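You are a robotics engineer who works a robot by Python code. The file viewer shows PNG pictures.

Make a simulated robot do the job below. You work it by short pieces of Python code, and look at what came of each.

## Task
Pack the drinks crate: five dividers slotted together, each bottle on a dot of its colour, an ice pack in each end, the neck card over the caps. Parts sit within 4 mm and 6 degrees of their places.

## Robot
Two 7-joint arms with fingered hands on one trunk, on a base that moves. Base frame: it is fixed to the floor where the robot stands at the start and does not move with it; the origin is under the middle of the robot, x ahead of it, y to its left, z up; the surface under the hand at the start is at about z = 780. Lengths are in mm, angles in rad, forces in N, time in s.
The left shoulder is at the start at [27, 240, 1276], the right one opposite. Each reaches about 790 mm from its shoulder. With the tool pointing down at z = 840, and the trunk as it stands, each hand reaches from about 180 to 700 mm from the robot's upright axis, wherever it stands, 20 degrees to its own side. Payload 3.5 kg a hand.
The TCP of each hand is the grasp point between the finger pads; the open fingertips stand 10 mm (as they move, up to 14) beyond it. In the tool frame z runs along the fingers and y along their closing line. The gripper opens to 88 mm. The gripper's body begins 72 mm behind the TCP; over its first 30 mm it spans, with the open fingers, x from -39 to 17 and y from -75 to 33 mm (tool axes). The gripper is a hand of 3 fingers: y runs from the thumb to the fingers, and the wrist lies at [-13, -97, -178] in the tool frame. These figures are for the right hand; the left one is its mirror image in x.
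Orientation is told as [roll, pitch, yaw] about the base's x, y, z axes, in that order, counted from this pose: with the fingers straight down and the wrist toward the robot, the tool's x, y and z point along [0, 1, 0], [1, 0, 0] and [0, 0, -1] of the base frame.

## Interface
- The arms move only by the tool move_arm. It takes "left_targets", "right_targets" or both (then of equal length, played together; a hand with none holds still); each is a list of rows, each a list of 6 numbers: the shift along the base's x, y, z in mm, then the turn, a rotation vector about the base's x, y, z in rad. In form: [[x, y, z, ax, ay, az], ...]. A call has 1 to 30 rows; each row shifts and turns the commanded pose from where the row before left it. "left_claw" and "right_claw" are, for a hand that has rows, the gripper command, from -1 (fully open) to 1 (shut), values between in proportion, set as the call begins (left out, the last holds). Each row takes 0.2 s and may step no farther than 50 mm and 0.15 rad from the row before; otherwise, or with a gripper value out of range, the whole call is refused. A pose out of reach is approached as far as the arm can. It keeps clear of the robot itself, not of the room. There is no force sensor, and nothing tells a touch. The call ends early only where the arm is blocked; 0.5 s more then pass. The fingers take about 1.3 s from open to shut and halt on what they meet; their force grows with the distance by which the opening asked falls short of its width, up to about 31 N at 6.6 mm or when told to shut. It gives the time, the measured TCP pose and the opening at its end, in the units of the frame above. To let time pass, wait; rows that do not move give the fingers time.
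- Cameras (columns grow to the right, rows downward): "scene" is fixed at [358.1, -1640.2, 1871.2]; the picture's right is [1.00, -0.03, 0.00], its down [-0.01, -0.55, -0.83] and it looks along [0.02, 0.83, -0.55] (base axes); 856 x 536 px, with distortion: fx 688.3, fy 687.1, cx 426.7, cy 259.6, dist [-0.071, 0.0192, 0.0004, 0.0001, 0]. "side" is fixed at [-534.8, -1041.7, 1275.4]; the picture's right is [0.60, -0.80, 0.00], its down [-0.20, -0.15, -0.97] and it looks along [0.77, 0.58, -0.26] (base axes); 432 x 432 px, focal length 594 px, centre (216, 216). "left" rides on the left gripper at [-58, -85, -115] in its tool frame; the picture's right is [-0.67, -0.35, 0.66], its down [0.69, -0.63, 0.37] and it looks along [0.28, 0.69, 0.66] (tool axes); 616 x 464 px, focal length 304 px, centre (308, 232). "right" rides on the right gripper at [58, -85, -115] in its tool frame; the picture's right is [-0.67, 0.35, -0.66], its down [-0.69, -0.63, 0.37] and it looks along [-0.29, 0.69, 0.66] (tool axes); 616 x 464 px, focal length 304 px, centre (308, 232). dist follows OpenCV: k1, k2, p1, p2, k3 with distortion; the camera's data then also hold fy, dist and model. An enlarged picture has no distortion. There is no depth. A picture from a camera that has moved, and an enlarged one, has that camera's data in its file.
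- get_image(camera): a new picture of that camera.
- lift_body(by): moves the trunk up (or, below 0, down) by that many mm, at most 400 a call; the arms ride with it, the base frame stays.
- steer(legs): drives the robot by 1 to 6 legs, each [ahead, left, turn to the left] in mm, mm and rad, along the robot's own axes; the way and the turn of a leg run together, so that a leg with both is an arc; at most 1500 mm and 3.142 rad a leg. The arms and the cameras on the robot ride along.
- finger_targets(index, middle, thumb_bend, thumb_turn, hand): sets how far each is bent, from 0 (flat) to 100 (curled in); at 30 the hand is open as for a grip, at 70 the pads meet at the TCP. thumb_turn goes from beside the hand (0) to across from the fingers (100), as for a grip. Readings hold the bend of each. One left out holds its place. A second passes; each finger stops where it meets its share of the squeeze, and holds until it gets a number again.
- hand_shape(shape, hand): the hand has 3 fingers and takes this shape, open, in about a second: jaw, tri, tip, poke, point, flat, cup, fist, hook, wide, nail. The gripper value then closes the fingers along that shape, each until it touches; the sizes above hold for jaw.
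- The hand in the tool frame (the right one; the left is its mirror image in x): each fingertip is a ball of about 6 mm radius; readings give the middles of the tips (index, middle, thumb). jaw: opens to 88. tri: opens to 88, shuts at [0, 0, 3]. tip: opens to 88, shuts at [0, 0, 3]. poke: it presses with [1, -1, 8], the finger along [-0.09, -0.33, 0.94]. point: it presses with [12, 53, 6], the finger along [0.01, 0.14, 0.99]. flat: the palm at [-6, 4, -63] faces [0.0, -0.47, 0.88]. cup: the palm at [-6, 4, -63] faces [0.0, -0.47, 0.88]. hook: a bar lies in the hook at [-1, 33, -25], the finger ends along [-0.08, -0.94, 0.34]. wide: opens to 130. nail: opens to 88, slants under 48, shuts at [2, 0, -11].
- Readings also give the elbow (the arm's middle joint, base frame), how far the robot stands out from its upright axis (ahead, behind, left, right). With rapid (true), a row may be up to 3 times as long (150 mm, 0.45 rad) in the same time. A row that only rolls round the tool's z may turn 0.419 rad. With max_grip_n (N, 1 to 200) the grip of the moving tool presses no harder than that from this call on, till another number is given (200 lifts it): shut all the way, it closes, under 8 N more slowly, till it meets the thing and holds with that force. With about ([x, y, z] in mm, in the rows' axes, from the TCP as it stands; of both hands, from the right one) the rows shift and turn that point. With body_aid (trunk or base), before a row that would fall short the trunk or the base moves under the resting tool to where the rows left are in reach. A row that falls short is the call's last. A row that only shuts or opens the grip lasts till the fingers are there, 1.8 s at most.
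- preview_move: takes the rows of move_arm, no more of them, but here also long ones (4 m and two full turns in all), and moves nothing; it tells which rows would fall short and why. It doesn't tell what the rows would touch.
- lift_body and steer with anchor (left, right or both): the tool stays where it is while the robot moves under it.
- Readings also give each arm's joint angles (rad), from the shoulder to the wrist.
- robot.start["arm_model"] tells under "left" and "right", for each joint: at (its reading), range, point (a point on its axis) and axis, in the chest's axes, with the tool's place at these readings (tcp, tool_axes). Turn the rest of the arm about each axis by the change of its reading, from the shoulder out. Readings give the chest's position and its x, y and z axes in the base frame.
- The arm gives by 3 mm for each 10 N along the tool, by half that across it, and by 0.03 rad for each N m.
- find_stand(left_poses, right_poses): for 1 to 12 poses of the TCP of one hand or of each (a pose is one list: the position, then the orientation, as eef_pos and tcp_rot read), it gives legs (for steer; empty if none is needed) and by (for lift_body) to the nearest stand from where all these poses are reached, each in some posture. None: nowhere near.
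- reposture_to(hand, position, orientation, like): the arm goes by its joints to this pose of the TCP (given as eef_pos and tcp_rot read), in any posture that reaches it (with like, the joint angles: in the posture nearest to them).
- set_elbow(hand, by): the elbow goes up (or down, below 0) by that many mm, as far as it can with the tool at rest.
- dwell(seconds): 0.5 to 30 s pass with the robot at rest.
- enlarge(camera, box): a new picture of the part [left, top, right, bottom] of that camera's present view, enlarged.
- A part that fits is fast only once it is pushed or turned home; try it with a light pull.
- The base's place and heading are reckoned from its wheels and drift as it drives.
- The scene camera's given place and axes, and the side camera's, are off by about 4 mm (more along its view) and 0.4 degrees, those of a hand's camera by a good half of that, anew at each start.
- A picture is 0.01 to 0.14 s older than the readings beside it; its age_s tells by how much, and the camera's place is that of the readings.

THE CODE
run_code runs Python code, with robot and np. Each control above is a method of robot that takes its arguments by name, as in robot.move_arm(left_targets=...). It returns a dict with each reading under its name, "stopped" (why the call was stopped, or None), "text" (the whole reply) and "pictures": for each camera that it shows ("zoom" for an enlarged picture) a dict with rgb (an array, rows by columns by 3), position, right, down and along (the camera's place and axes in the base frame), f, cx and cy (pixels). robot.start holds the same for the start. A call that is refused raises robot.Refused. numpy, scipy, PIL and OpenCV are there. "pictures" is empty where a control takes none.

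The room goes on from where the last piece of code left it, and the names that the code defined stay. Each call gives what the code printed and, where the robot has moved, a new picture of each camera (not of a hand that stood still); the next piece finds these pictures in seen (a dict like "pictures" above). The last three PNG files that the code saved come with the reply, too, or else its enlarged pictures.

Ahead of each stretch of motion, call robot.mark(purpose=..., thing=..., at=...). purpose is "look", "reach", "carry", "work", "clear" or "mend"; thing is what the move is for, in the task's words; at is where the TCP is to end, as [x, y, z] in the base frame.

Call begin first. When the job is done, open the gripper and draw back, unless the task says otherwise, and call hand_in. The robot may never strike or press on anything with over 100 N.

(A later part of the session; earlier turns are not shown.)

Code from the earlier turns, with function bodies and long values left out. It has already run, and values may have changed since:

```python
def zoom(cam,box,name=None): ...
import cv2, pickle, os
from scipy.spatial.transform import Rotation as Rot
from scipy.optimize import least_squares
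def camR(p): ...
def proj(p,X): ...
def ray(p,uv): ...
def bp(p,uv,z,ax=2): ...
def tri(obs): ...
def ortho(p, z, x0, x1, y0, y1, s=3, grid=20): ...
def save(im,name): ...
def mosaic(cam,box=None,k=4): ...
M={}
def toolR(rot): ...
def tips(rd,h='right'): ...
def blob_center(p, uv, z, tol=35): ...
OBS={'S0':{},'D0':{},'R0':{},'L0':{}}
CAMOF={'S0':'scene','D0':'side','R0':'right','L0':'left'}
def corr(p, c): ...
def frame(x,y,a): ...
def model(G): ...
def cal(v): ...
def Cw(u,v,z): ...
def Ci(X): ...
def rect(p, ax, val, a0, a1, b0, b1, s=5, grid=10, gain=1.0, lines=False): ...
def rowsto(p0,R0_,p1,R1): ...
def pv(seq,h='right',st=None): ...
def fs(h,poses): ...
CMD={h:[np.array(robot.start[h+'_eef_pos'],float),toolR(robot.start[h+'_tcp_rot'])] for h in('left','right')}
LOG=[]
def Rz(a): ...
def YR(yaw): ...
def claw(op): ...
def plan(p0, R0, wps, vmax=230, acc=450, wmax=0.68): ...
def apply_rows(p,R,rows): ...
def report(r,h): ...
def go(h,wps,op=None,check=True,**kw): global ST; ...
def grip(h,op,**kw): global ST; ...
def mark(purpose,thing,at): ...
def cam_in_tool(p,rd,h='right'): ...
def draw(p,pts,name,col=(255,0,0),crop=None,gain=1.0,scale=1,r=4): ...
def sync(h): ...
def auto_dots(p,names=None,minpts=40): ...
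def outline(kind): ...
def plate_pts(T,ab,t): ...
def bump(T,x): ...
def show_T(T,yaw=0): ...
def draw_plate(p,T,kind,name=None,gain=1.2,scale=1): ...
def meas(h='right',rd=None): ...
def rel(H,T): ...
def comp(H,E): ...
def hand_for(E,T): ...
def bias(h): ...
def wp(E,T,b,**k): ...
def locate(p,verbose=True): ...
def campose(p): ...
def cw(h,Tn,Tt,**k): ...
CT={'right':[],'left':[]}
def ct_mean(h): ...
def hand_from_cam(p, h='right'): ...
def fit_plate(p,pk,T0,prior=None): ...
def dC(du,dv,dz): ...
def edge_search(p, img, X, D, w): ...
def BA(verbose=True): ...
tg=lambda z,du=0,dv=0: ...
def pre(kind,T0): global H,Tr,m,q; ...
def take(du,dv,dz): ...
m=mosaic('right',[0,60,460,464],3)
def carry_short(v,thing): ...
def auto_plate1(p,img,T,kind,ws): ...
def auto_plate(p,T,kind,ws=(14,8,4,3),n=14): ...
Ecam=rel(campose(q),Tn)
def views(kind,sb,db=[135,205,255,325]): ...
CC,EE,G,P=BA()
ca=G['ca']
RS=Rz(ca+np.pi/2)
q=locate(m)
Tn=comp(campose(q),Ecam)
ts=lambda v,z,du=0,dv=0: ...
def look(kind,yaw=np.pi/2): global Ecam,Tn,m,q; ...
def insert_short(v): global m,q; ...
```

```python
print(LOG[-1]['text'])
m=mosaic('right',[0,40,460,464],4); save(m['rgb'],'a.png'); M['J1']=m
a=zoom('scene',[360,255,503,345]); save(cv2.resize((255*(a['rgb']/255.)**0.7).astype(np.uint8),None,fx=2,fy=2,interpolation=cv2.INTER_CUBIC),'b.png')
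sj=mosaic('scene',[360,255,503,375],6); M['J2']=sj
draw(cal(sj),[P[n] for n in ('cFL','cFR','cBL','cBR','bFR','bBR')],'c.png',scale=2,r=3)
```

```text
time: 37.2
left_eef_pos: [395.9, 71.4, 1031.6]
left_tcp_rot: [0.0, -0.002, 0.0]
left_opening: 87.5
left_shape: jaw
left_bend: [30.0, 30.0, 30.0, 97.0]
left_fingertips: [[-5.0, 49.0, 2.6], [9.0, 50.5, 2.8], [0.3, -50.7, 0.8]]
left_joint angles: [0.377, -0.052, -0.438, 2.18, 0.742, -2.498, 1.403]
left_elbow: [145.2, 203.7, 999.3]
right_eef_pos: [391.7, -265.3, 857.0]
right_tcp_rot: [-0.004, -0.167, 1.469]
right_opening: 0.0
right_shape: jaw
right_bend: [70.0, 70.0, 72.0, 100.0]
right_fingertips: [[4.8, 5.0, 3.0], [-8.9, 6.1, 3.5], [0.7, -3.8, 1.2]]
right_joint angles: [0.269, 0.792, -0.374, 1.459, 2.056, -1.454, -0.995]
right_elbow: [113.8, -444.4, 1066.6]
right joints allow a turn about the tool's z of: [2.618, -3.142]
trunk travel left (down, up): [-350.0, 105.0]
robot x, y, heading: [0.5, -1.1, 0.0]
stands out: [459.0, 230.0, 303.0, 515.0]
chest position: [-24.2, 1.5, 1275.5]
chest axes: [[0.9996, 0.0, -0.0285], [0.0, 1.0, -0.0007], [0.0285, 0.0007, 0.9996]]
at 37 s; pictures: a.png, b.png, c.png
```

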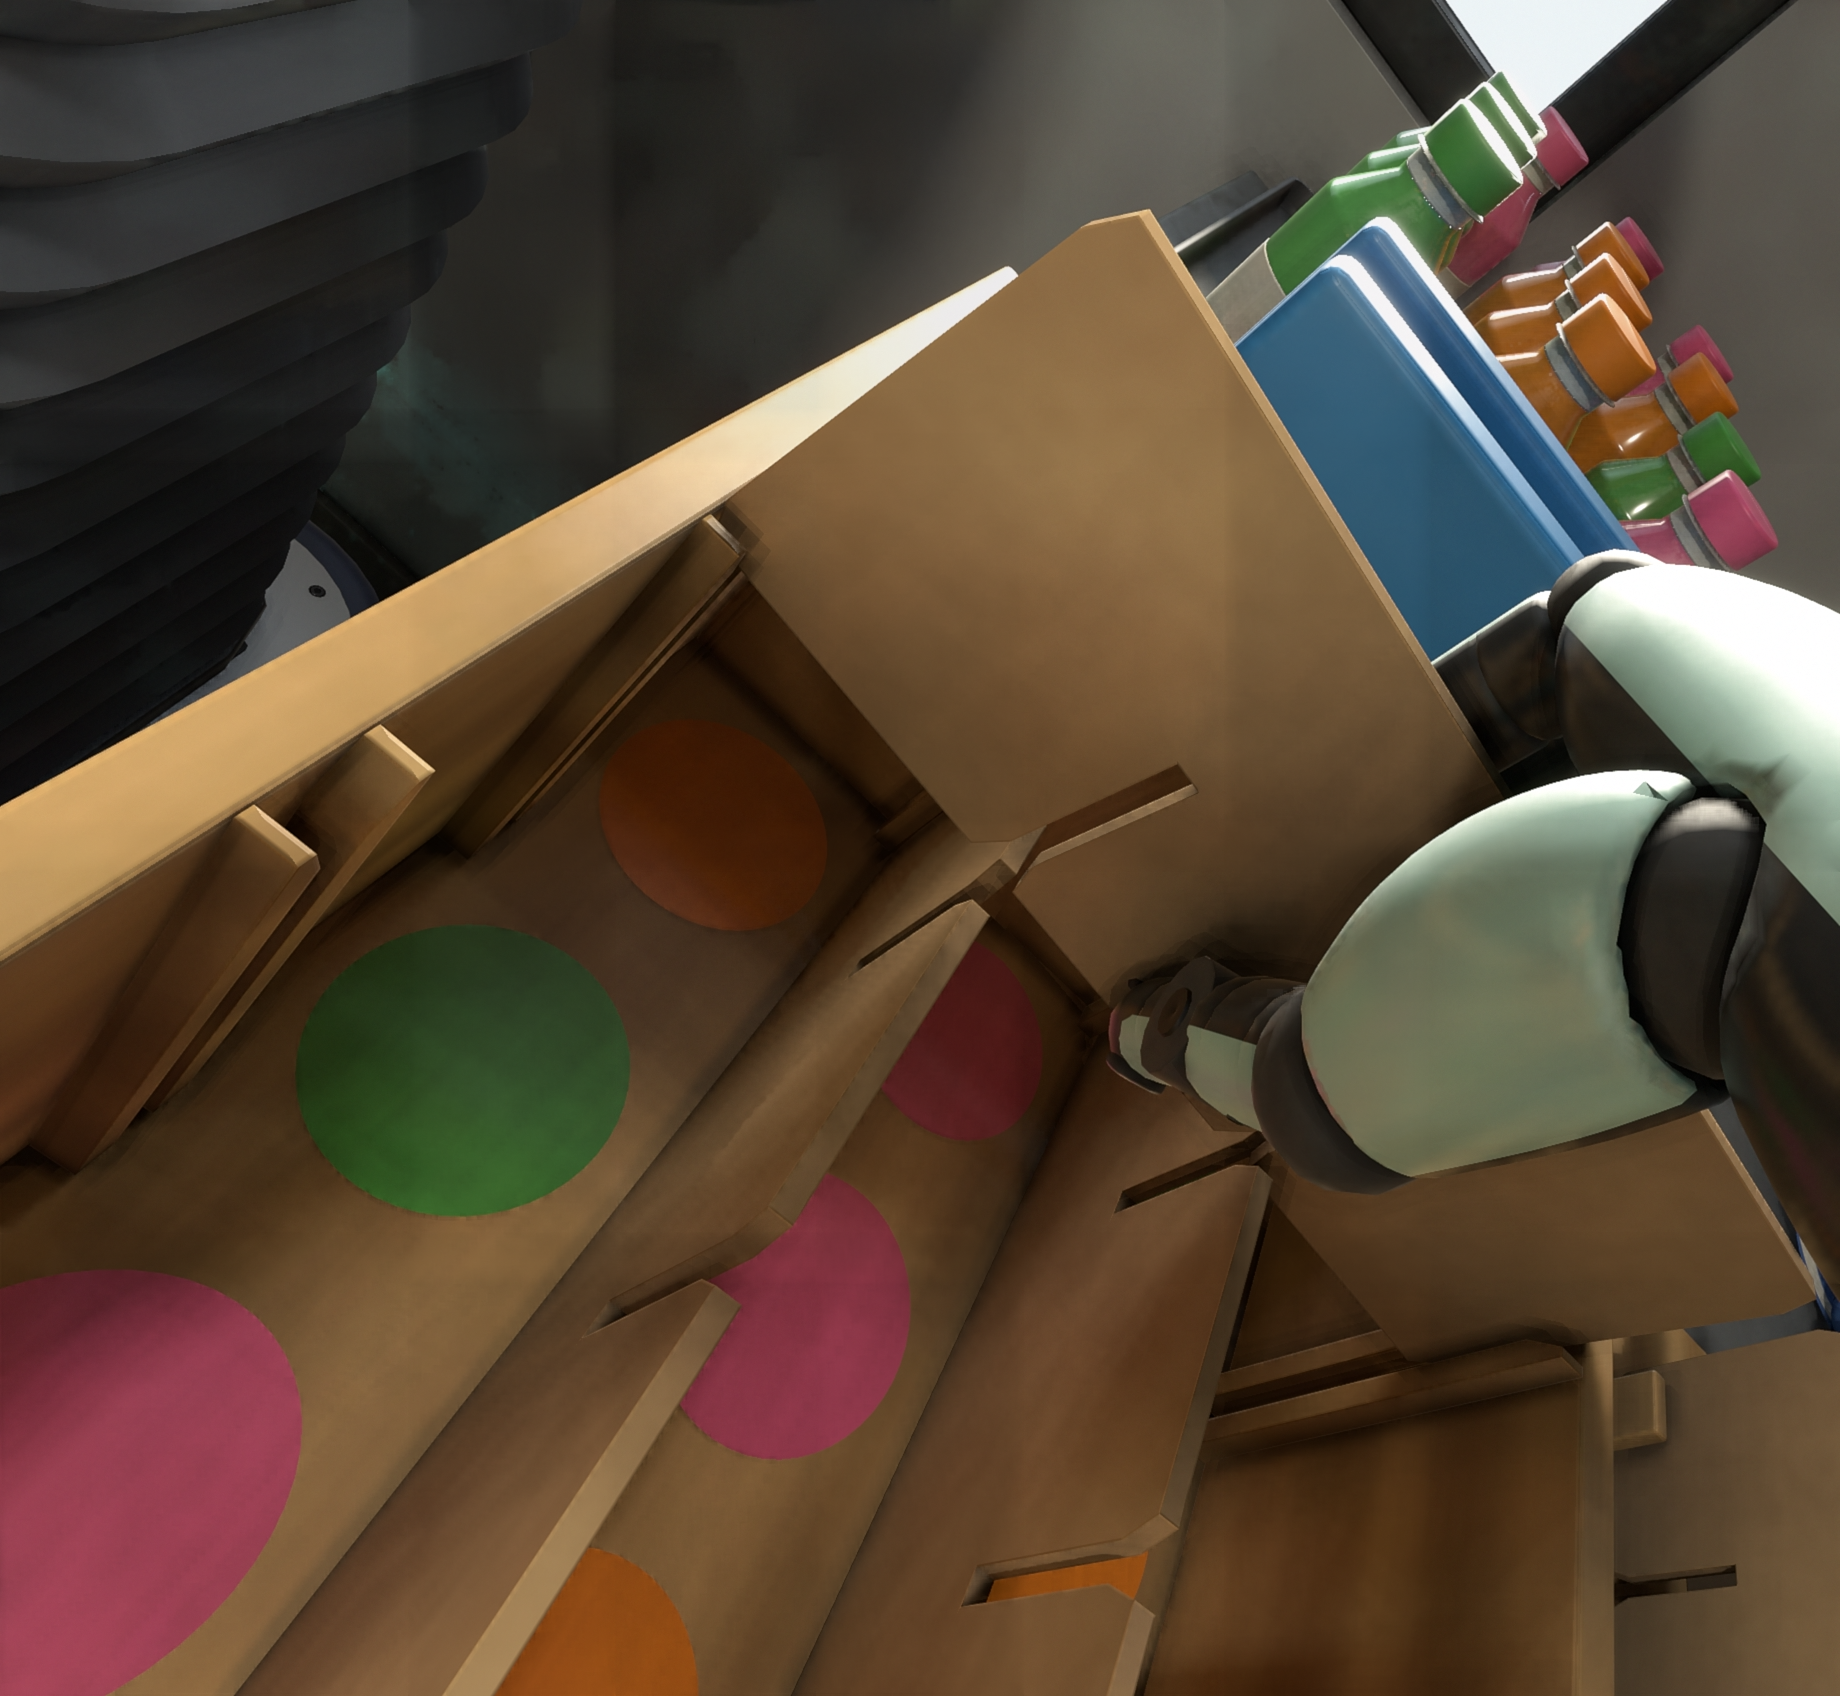

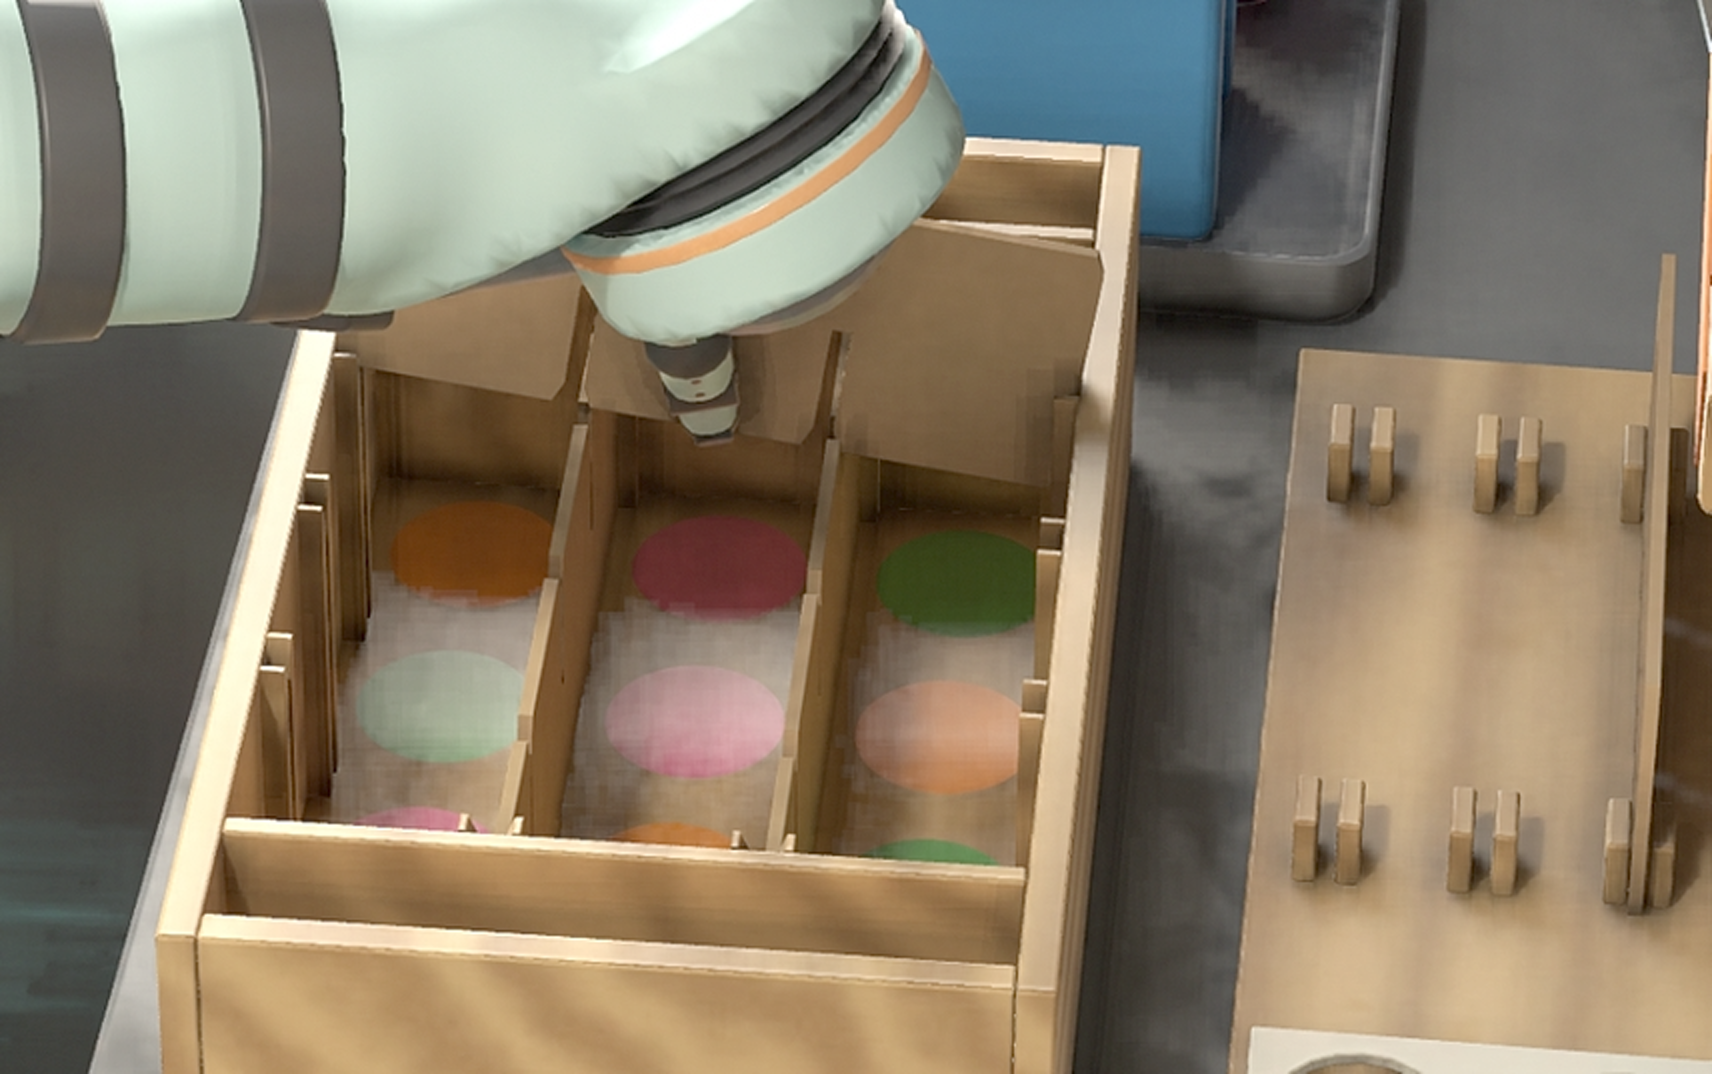

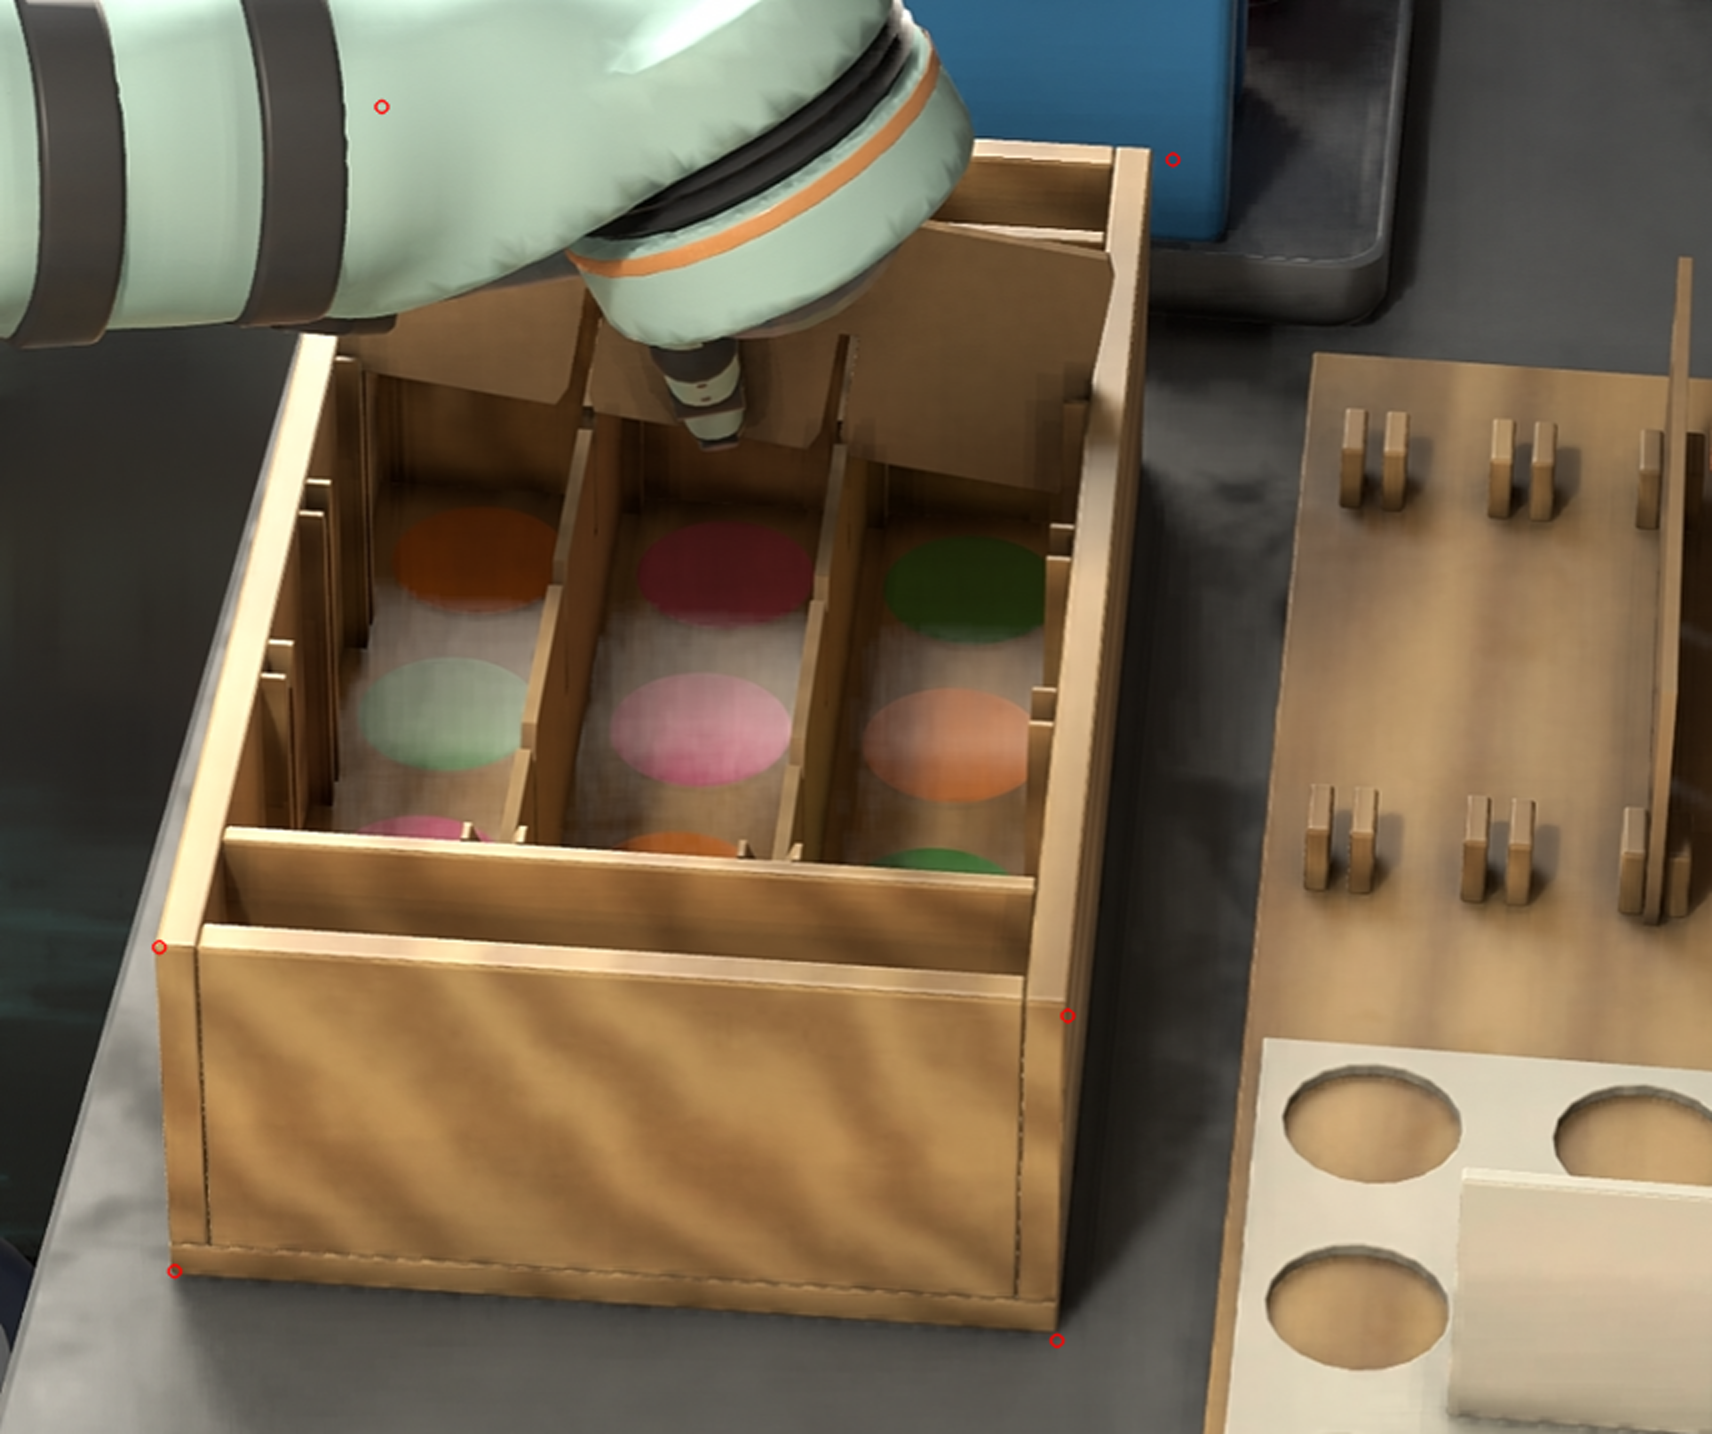

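```python
G_old=dict(G); P_old=dict(P); ca0=G['ca']
mark('mend','short divider',meas()[0]+[0,0,45])
print(CMD['right'][0],meas()[0])
r=go('right',[dict(p=CMD['right'][0]+[0,0,18.0],v=40)],acc=200)
print(r['chest position'],r['right_fingertips'])
m=mosaic('right',[0,40,460,464],3); save(m['rgb'],'a.png')
```

```text
[ 393.34 -266.52  836.44] [ 391.7 -265.3  857. ]
right t 38.2 stopped None pos [ 390.8 -265.9  857.4] crate [ -3.65  52.8  857.4 ] err [-2.54  0.62  2.96] rot err mrad [ 1.15  1.13 -4.56] open 0.0
[-18.5, -1.9, 1274.3] [[5.2, 5.8, 2.8], [-8.9, 6.1, 3.5], [0.7, -3.8, 1.2]]
at 38 s; pictures: scene, left, side, a.png
```

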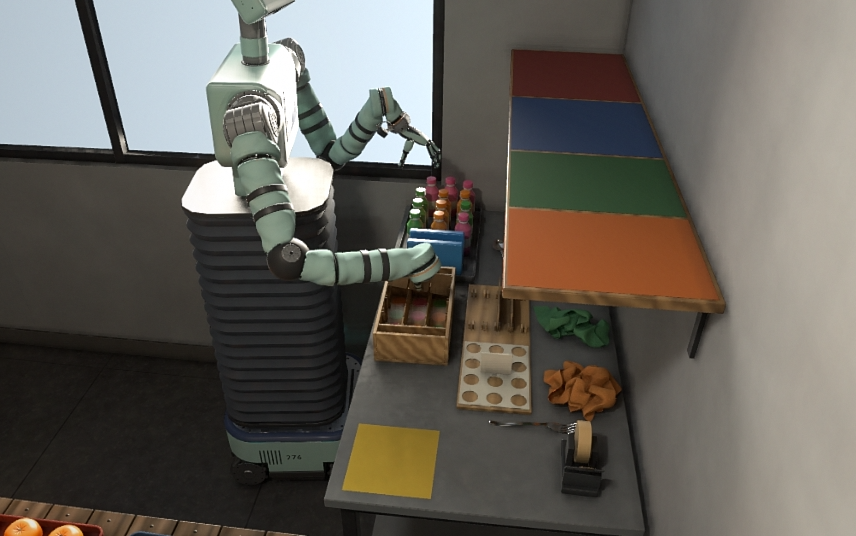

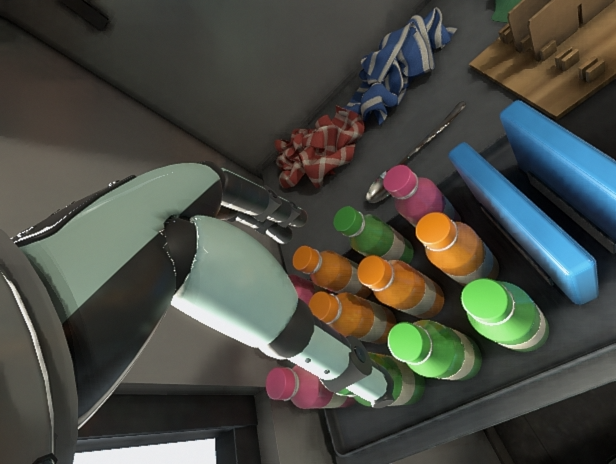

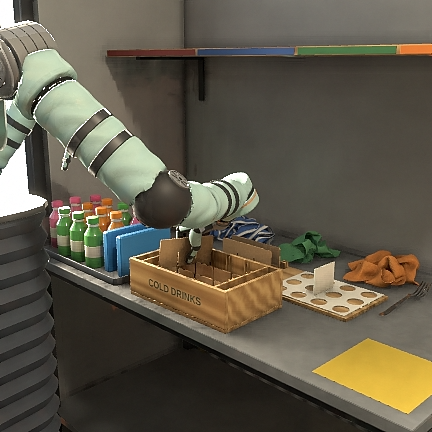

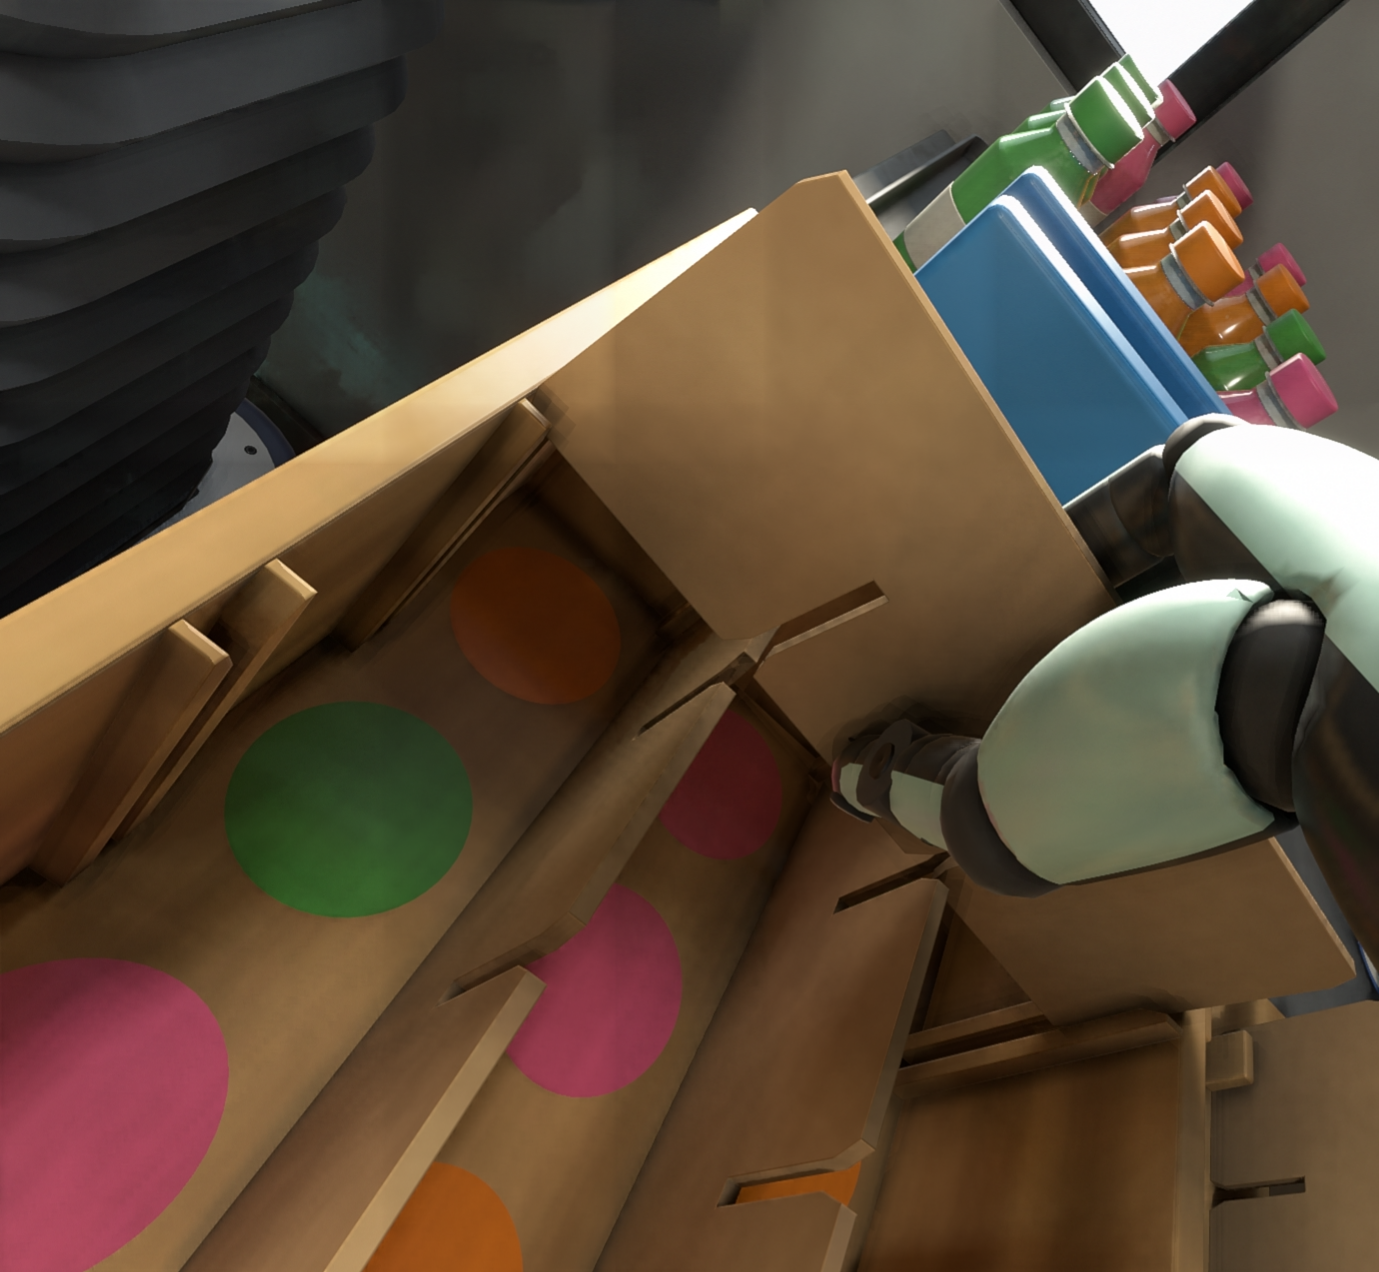

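```python
def set_crate(cx,cy,a):
    global ca,RS
    G['cx'],G['cy'],G['ca']=cx,cy,a; ca=a; RS=Rz(ca+np.pi/2)
    for n,v in model(G).items():
        if n[0] in 'dc' or n in('bFL','bFR','bBL','bBR'): P[n]=v
def crate_edges(cam):
    hw,hl,zt,zb=G['hw'],G['hl'],G['zt'],G['zb']; S=[]
    S+=[((-hw,-hl,zt),(-hw,hl,zt)),((hw,-hl,zt),(hw,hl,zt)),((-hw,hl,zt),(hw,hl,zt)),((-hw,-hl,zt),(hw,-hl,zt))]
    S+=[((-hw,-hl,zb),(hw,-hl,zb)),((hw,-hl,zb),(hw,-hl,zt)),((-hw,-hl,zb),(-hw,-hl,zt))]
    if cam=='side': S+=[((-hw,-hl,zb),(-hw,hl,zb)),((-hw,hl,zb),(-hw,hl,zt))]
    else: S+=[((hw,-hl,zb),(hw,hl,zb))]
    L=[];D=[]
    for A,B in S:
        A=np.array(A);B=np.array(B);l=np.linalg.norm(B-A)
        for s in np.arange(3,l-2,3): L.append(A+(B-A)*s/l); D.append((B-A)/l)
    return np.array(L),np.array(D)
def fit_crate(pics,ws=(10,6,4,3)):
    x=np.array([G['cx'],G['cy'],G['ca']]); imgs=[cv2.GaussianBlur(p['rgb'].astype(np.float32),(0,0),0.8) for p in pics]
    W=lambda x,L:L@Rz(x[2]).T+[x[0],x[1],0]
    for w in ws:
        ob=[]
        for p,img in zip(pics,imgs):
            L,D=crate_edges(p['cam']); uv,n,ok=edge_search(p,img,W(x,L),D@Rz(x[2]).T,w); ob.append((p,L[ok],uv[ok],n[ok]))
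        s=least_squares(lambda x:np.concatenate([((proj(p,W(x,L))-uv)*n).sum(1) for p,L,uv,n in ob]),x,x_scale=[1,1,.01],loss='cauchy',f_scale=max(.8,w/4)); x=s.x
    print('crate',x[:2],round(x[2],4),'inliers',(np.abs(s.fun)<1.5).sum(),'of',len(s.fun)); return x
def fixed_pics(): return [cal(mosaic('scene',[360,255,503,375],6)),cal(mosaic('side',[120,230,296,340],5))]
print('before',G['cx'],G['cy'],G['ca']); x_ref=fit_crate([cal('S0'),cal('D0')]); OFFC=np.array([G['cx'],G['cy'],G['ca']])-x_ref
fp=fixed_pics()
sj=fp[0]; a_=bp(sj,(159/2,947/2),G['zt']); b_=bp(sj,(1150/2,150/2),G['zt']); c_=(a_+b_)/2
set_crate(c_[0],c_[1],np.arctan2(*(b_-a_)[1::-1])-np.arctan2(G['hl'],G['hw']))
x=fit_crate(fp)+OFFC; set_crate(*x); print(x, x-[G_old['cx'],G_old['cy'],G_old['ca']])
q=locate(m)
pk=[((75.5,60),(838,176)),((77.5,55),(797,184)),((28.6,30),(873,580)),((24.4,30),(888,599)),((30.6,0),(721,638)),((24.4,5),(769,654)),((22.4,0),(755,676)),((-75.5,60),(1353,972)),((-77.5,55),(1336,982))]
Tn=fit_plate(q,pk,[Cw(0,53,850),RS]); show_T(Tn,np.pi/2)
Tn=auto_plate(q,Tn,'short',ws=(6,4,3),n=4); show_T(Tn,np.pi/2); print('corners',Ci(plate_pts(Tn,[(77.5,5),(75.5,0),(-77.5,5),(-77.5,55),(0,60)],0)))
views('short',[360,255,503,345],[150,205,240,295])
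```

```text
before 387.1965148862361 -318.7027273267424 -0.13706441453977633
crate [ 386.98 -318.32] -0.1386 inliers 921 of 1024
crate [ 384.49 -316.52] -0.1208 inliers 784 of 934
[ 384.71 -316.91   -0.12] [-2.49  1.79  0.02]
dots 5 shift [ 0.35 -0.77 -0.71] mrad [ 0.42 -0.81 -0.61] rms 0.78
res px [ 1. -1. -1.  0. -1. -1.  0.  1.  3.  0. -0.  2. -0. -1.  2. -1. -6.  1.]
bottom middle (crate axes) [ -2.16  53.78 847.85] turn about u,v,z (deg) [-1.83  8.26  0.12]
edge fit inliers [214, 216, 157, 99] of 293
bottom middle (crate axes) [ -2.35  52.87 848.18] turn about u,v,z (deg) [-1.69  8.39  0.16]
corners [[-78.29  52.98 864.44]
 [-77.04  52.83 859.2 ]
 [ 75.05  53.07 841.82]
 [ 82.34  54.54 891.26]
 [  6.4   54.65 907.52]]
at 38 s; pictures: a.png, b.png, c.png
```

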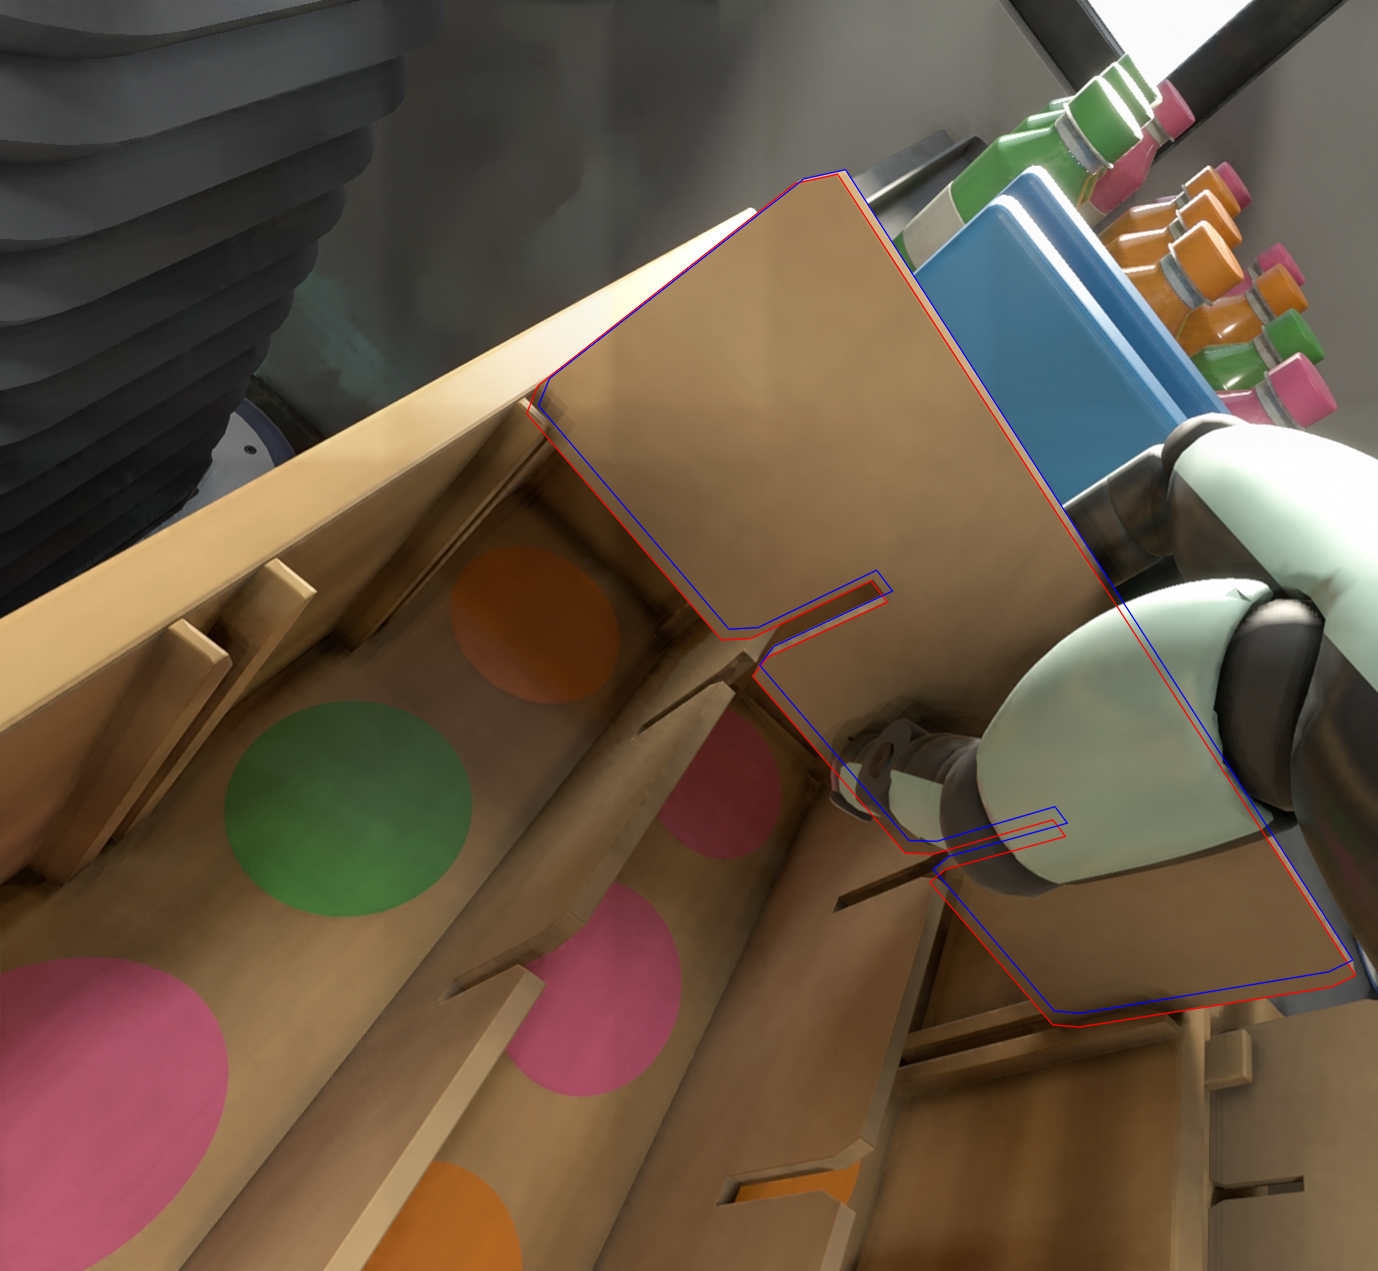

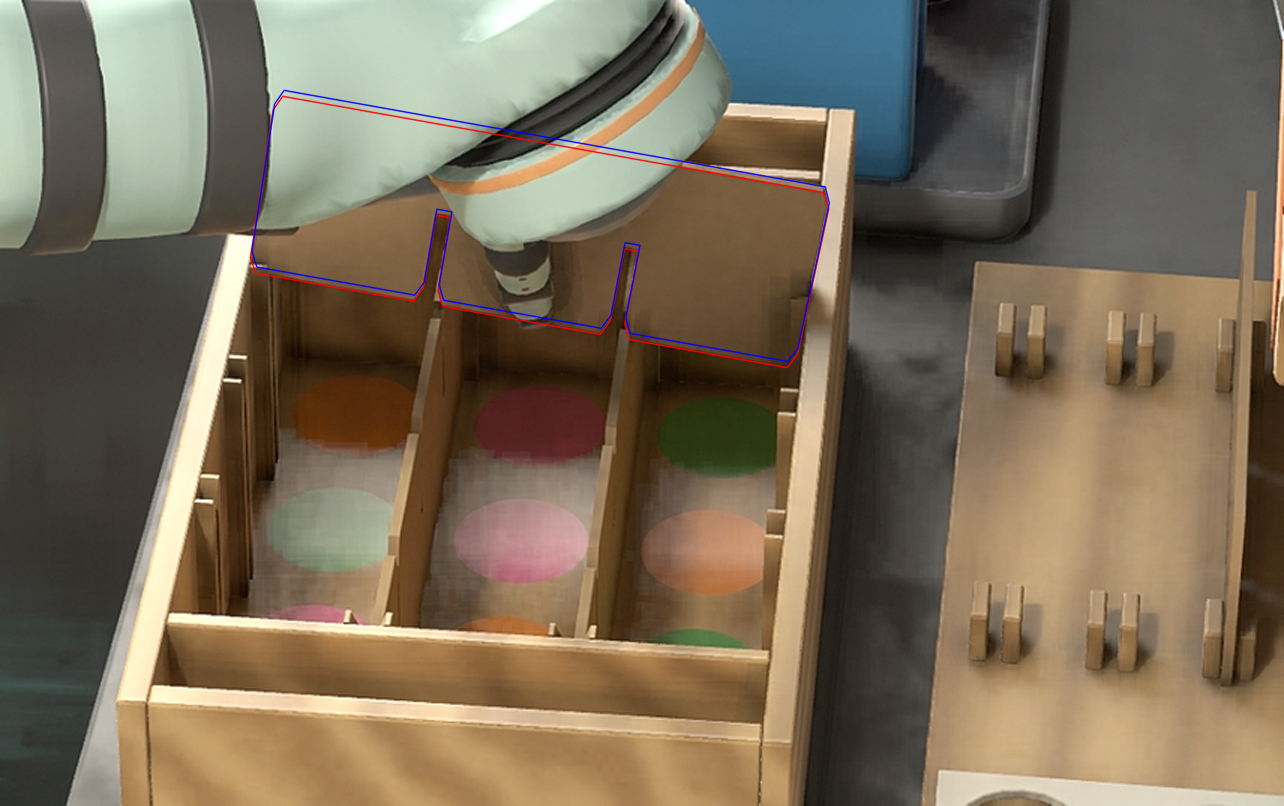

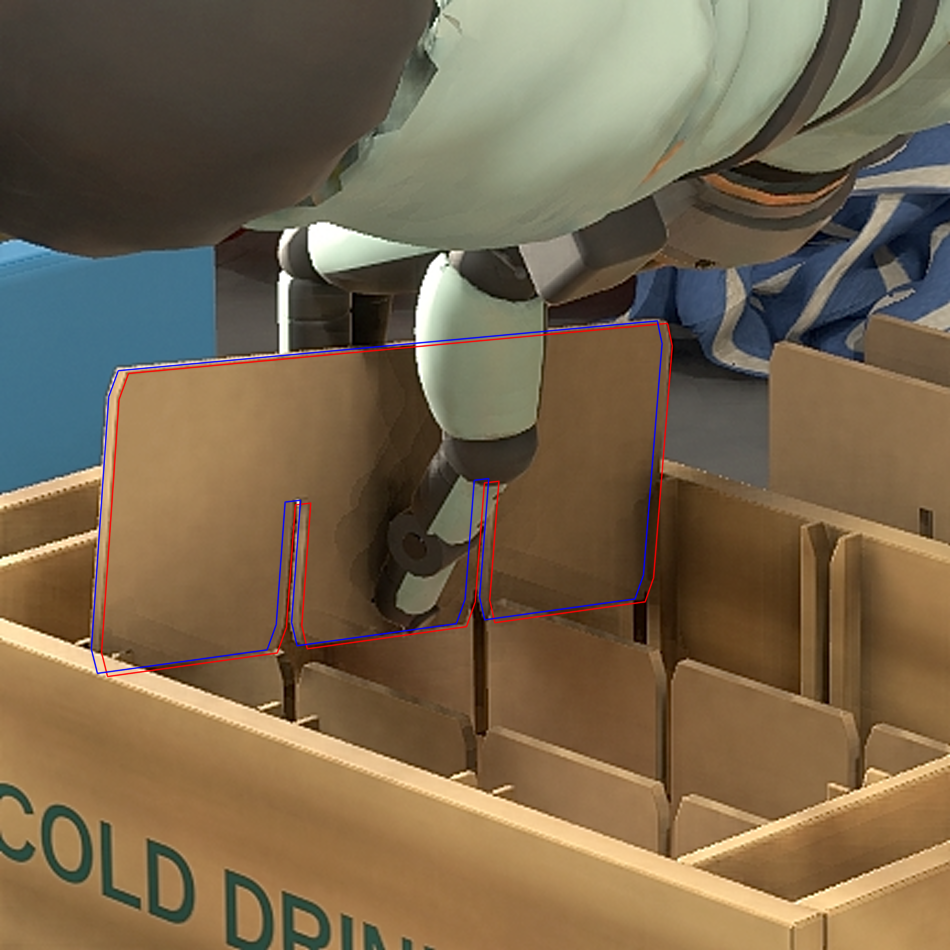

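```python
E_nom=[np.array([-1.8,-7.0,50.0]),np.array([[-0.02,1,0],[0.99,0.02,0.14],[0.14,0,-0.99]])]
U,_,Vt=np.linalg.svd(E_nom[1]); E_nom[1]=U@Vt; E_nom[0]=np.array([-1.5,-6.3,50.5])
H=hand_from_cam(q); Ht=hand_for(E_nom,Tn); print(Ci(H[0]),Ci(Ht[0]),np.degrees(Rot.from_matrix(Ht[1]@H[1].T).as_rotvec()))
grip('right',13)
def hw_(h,H,Ht,**k):
    return dict(p=CMD[h][0]+(Ht[0]-H[0]),R=Ht[1]@H[1].T@CMD[h][1],**k)
mark('mend','short divider',Ht[0])
r=go('right',[hw_('right',H,Ht,v=50)],acc=200)
m=mosaic('right',[0,40,460,464],3); q=locate(m); Tn=auto_plate(q,Tn,'short',ws=(8,5,3),n=6); show_T(Tn,np.pi/2); print(rel(hand_from_cam(q),Tn))
views('short',[360,240,503,330],[150,205,240,295])
```

```text
[  0.96  51.64 857.67] [  3.54  53.51 898.75] [-1.78  8.26  0.22]
right t 39.5 stopped None pos [ 391.1 -265.8  857. ] crate [  0.27  51.51 857.  ] err [-2.24  0.72  2.56] rot err mrad [ 1.15  1.13 -4.56] open 11.0
  tips [[5.1, 13.0, 3.7], [-8.7, 13.4, 4.0], [0.6, -12.5, 2.8]]
right t 41.1 stopped None pos [ 395.1 -263.5  899.8] crate [  3.96  54.27 899.8 ] err [-1.02  1.47  4.28] rot err mrad [ 1.93 -2.26 -0.58] open 10.8
dots 4 shift [-0.04 -0.23 -0.52] mrad [ 0.27 -3.38 -1.34] rms 0.69
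edge fit inliers [243, 237, 239, 91, 213, 239] of 295
bottom middle (crate axes) [ -2.27  52.71 848.36] turn about u,v,z (deg) [-1.51  8.51  0.2 ]
[array([-1.08, -6.89, 50.39]), array([[-0.02,  1.  , -0.01],
       [ 0.99,  0.02,  0.14],
       [ 0.14, -0.  , -0.99]])]
at 41 s; pictures: scene, right, side, a.png, b.png, c.png
```

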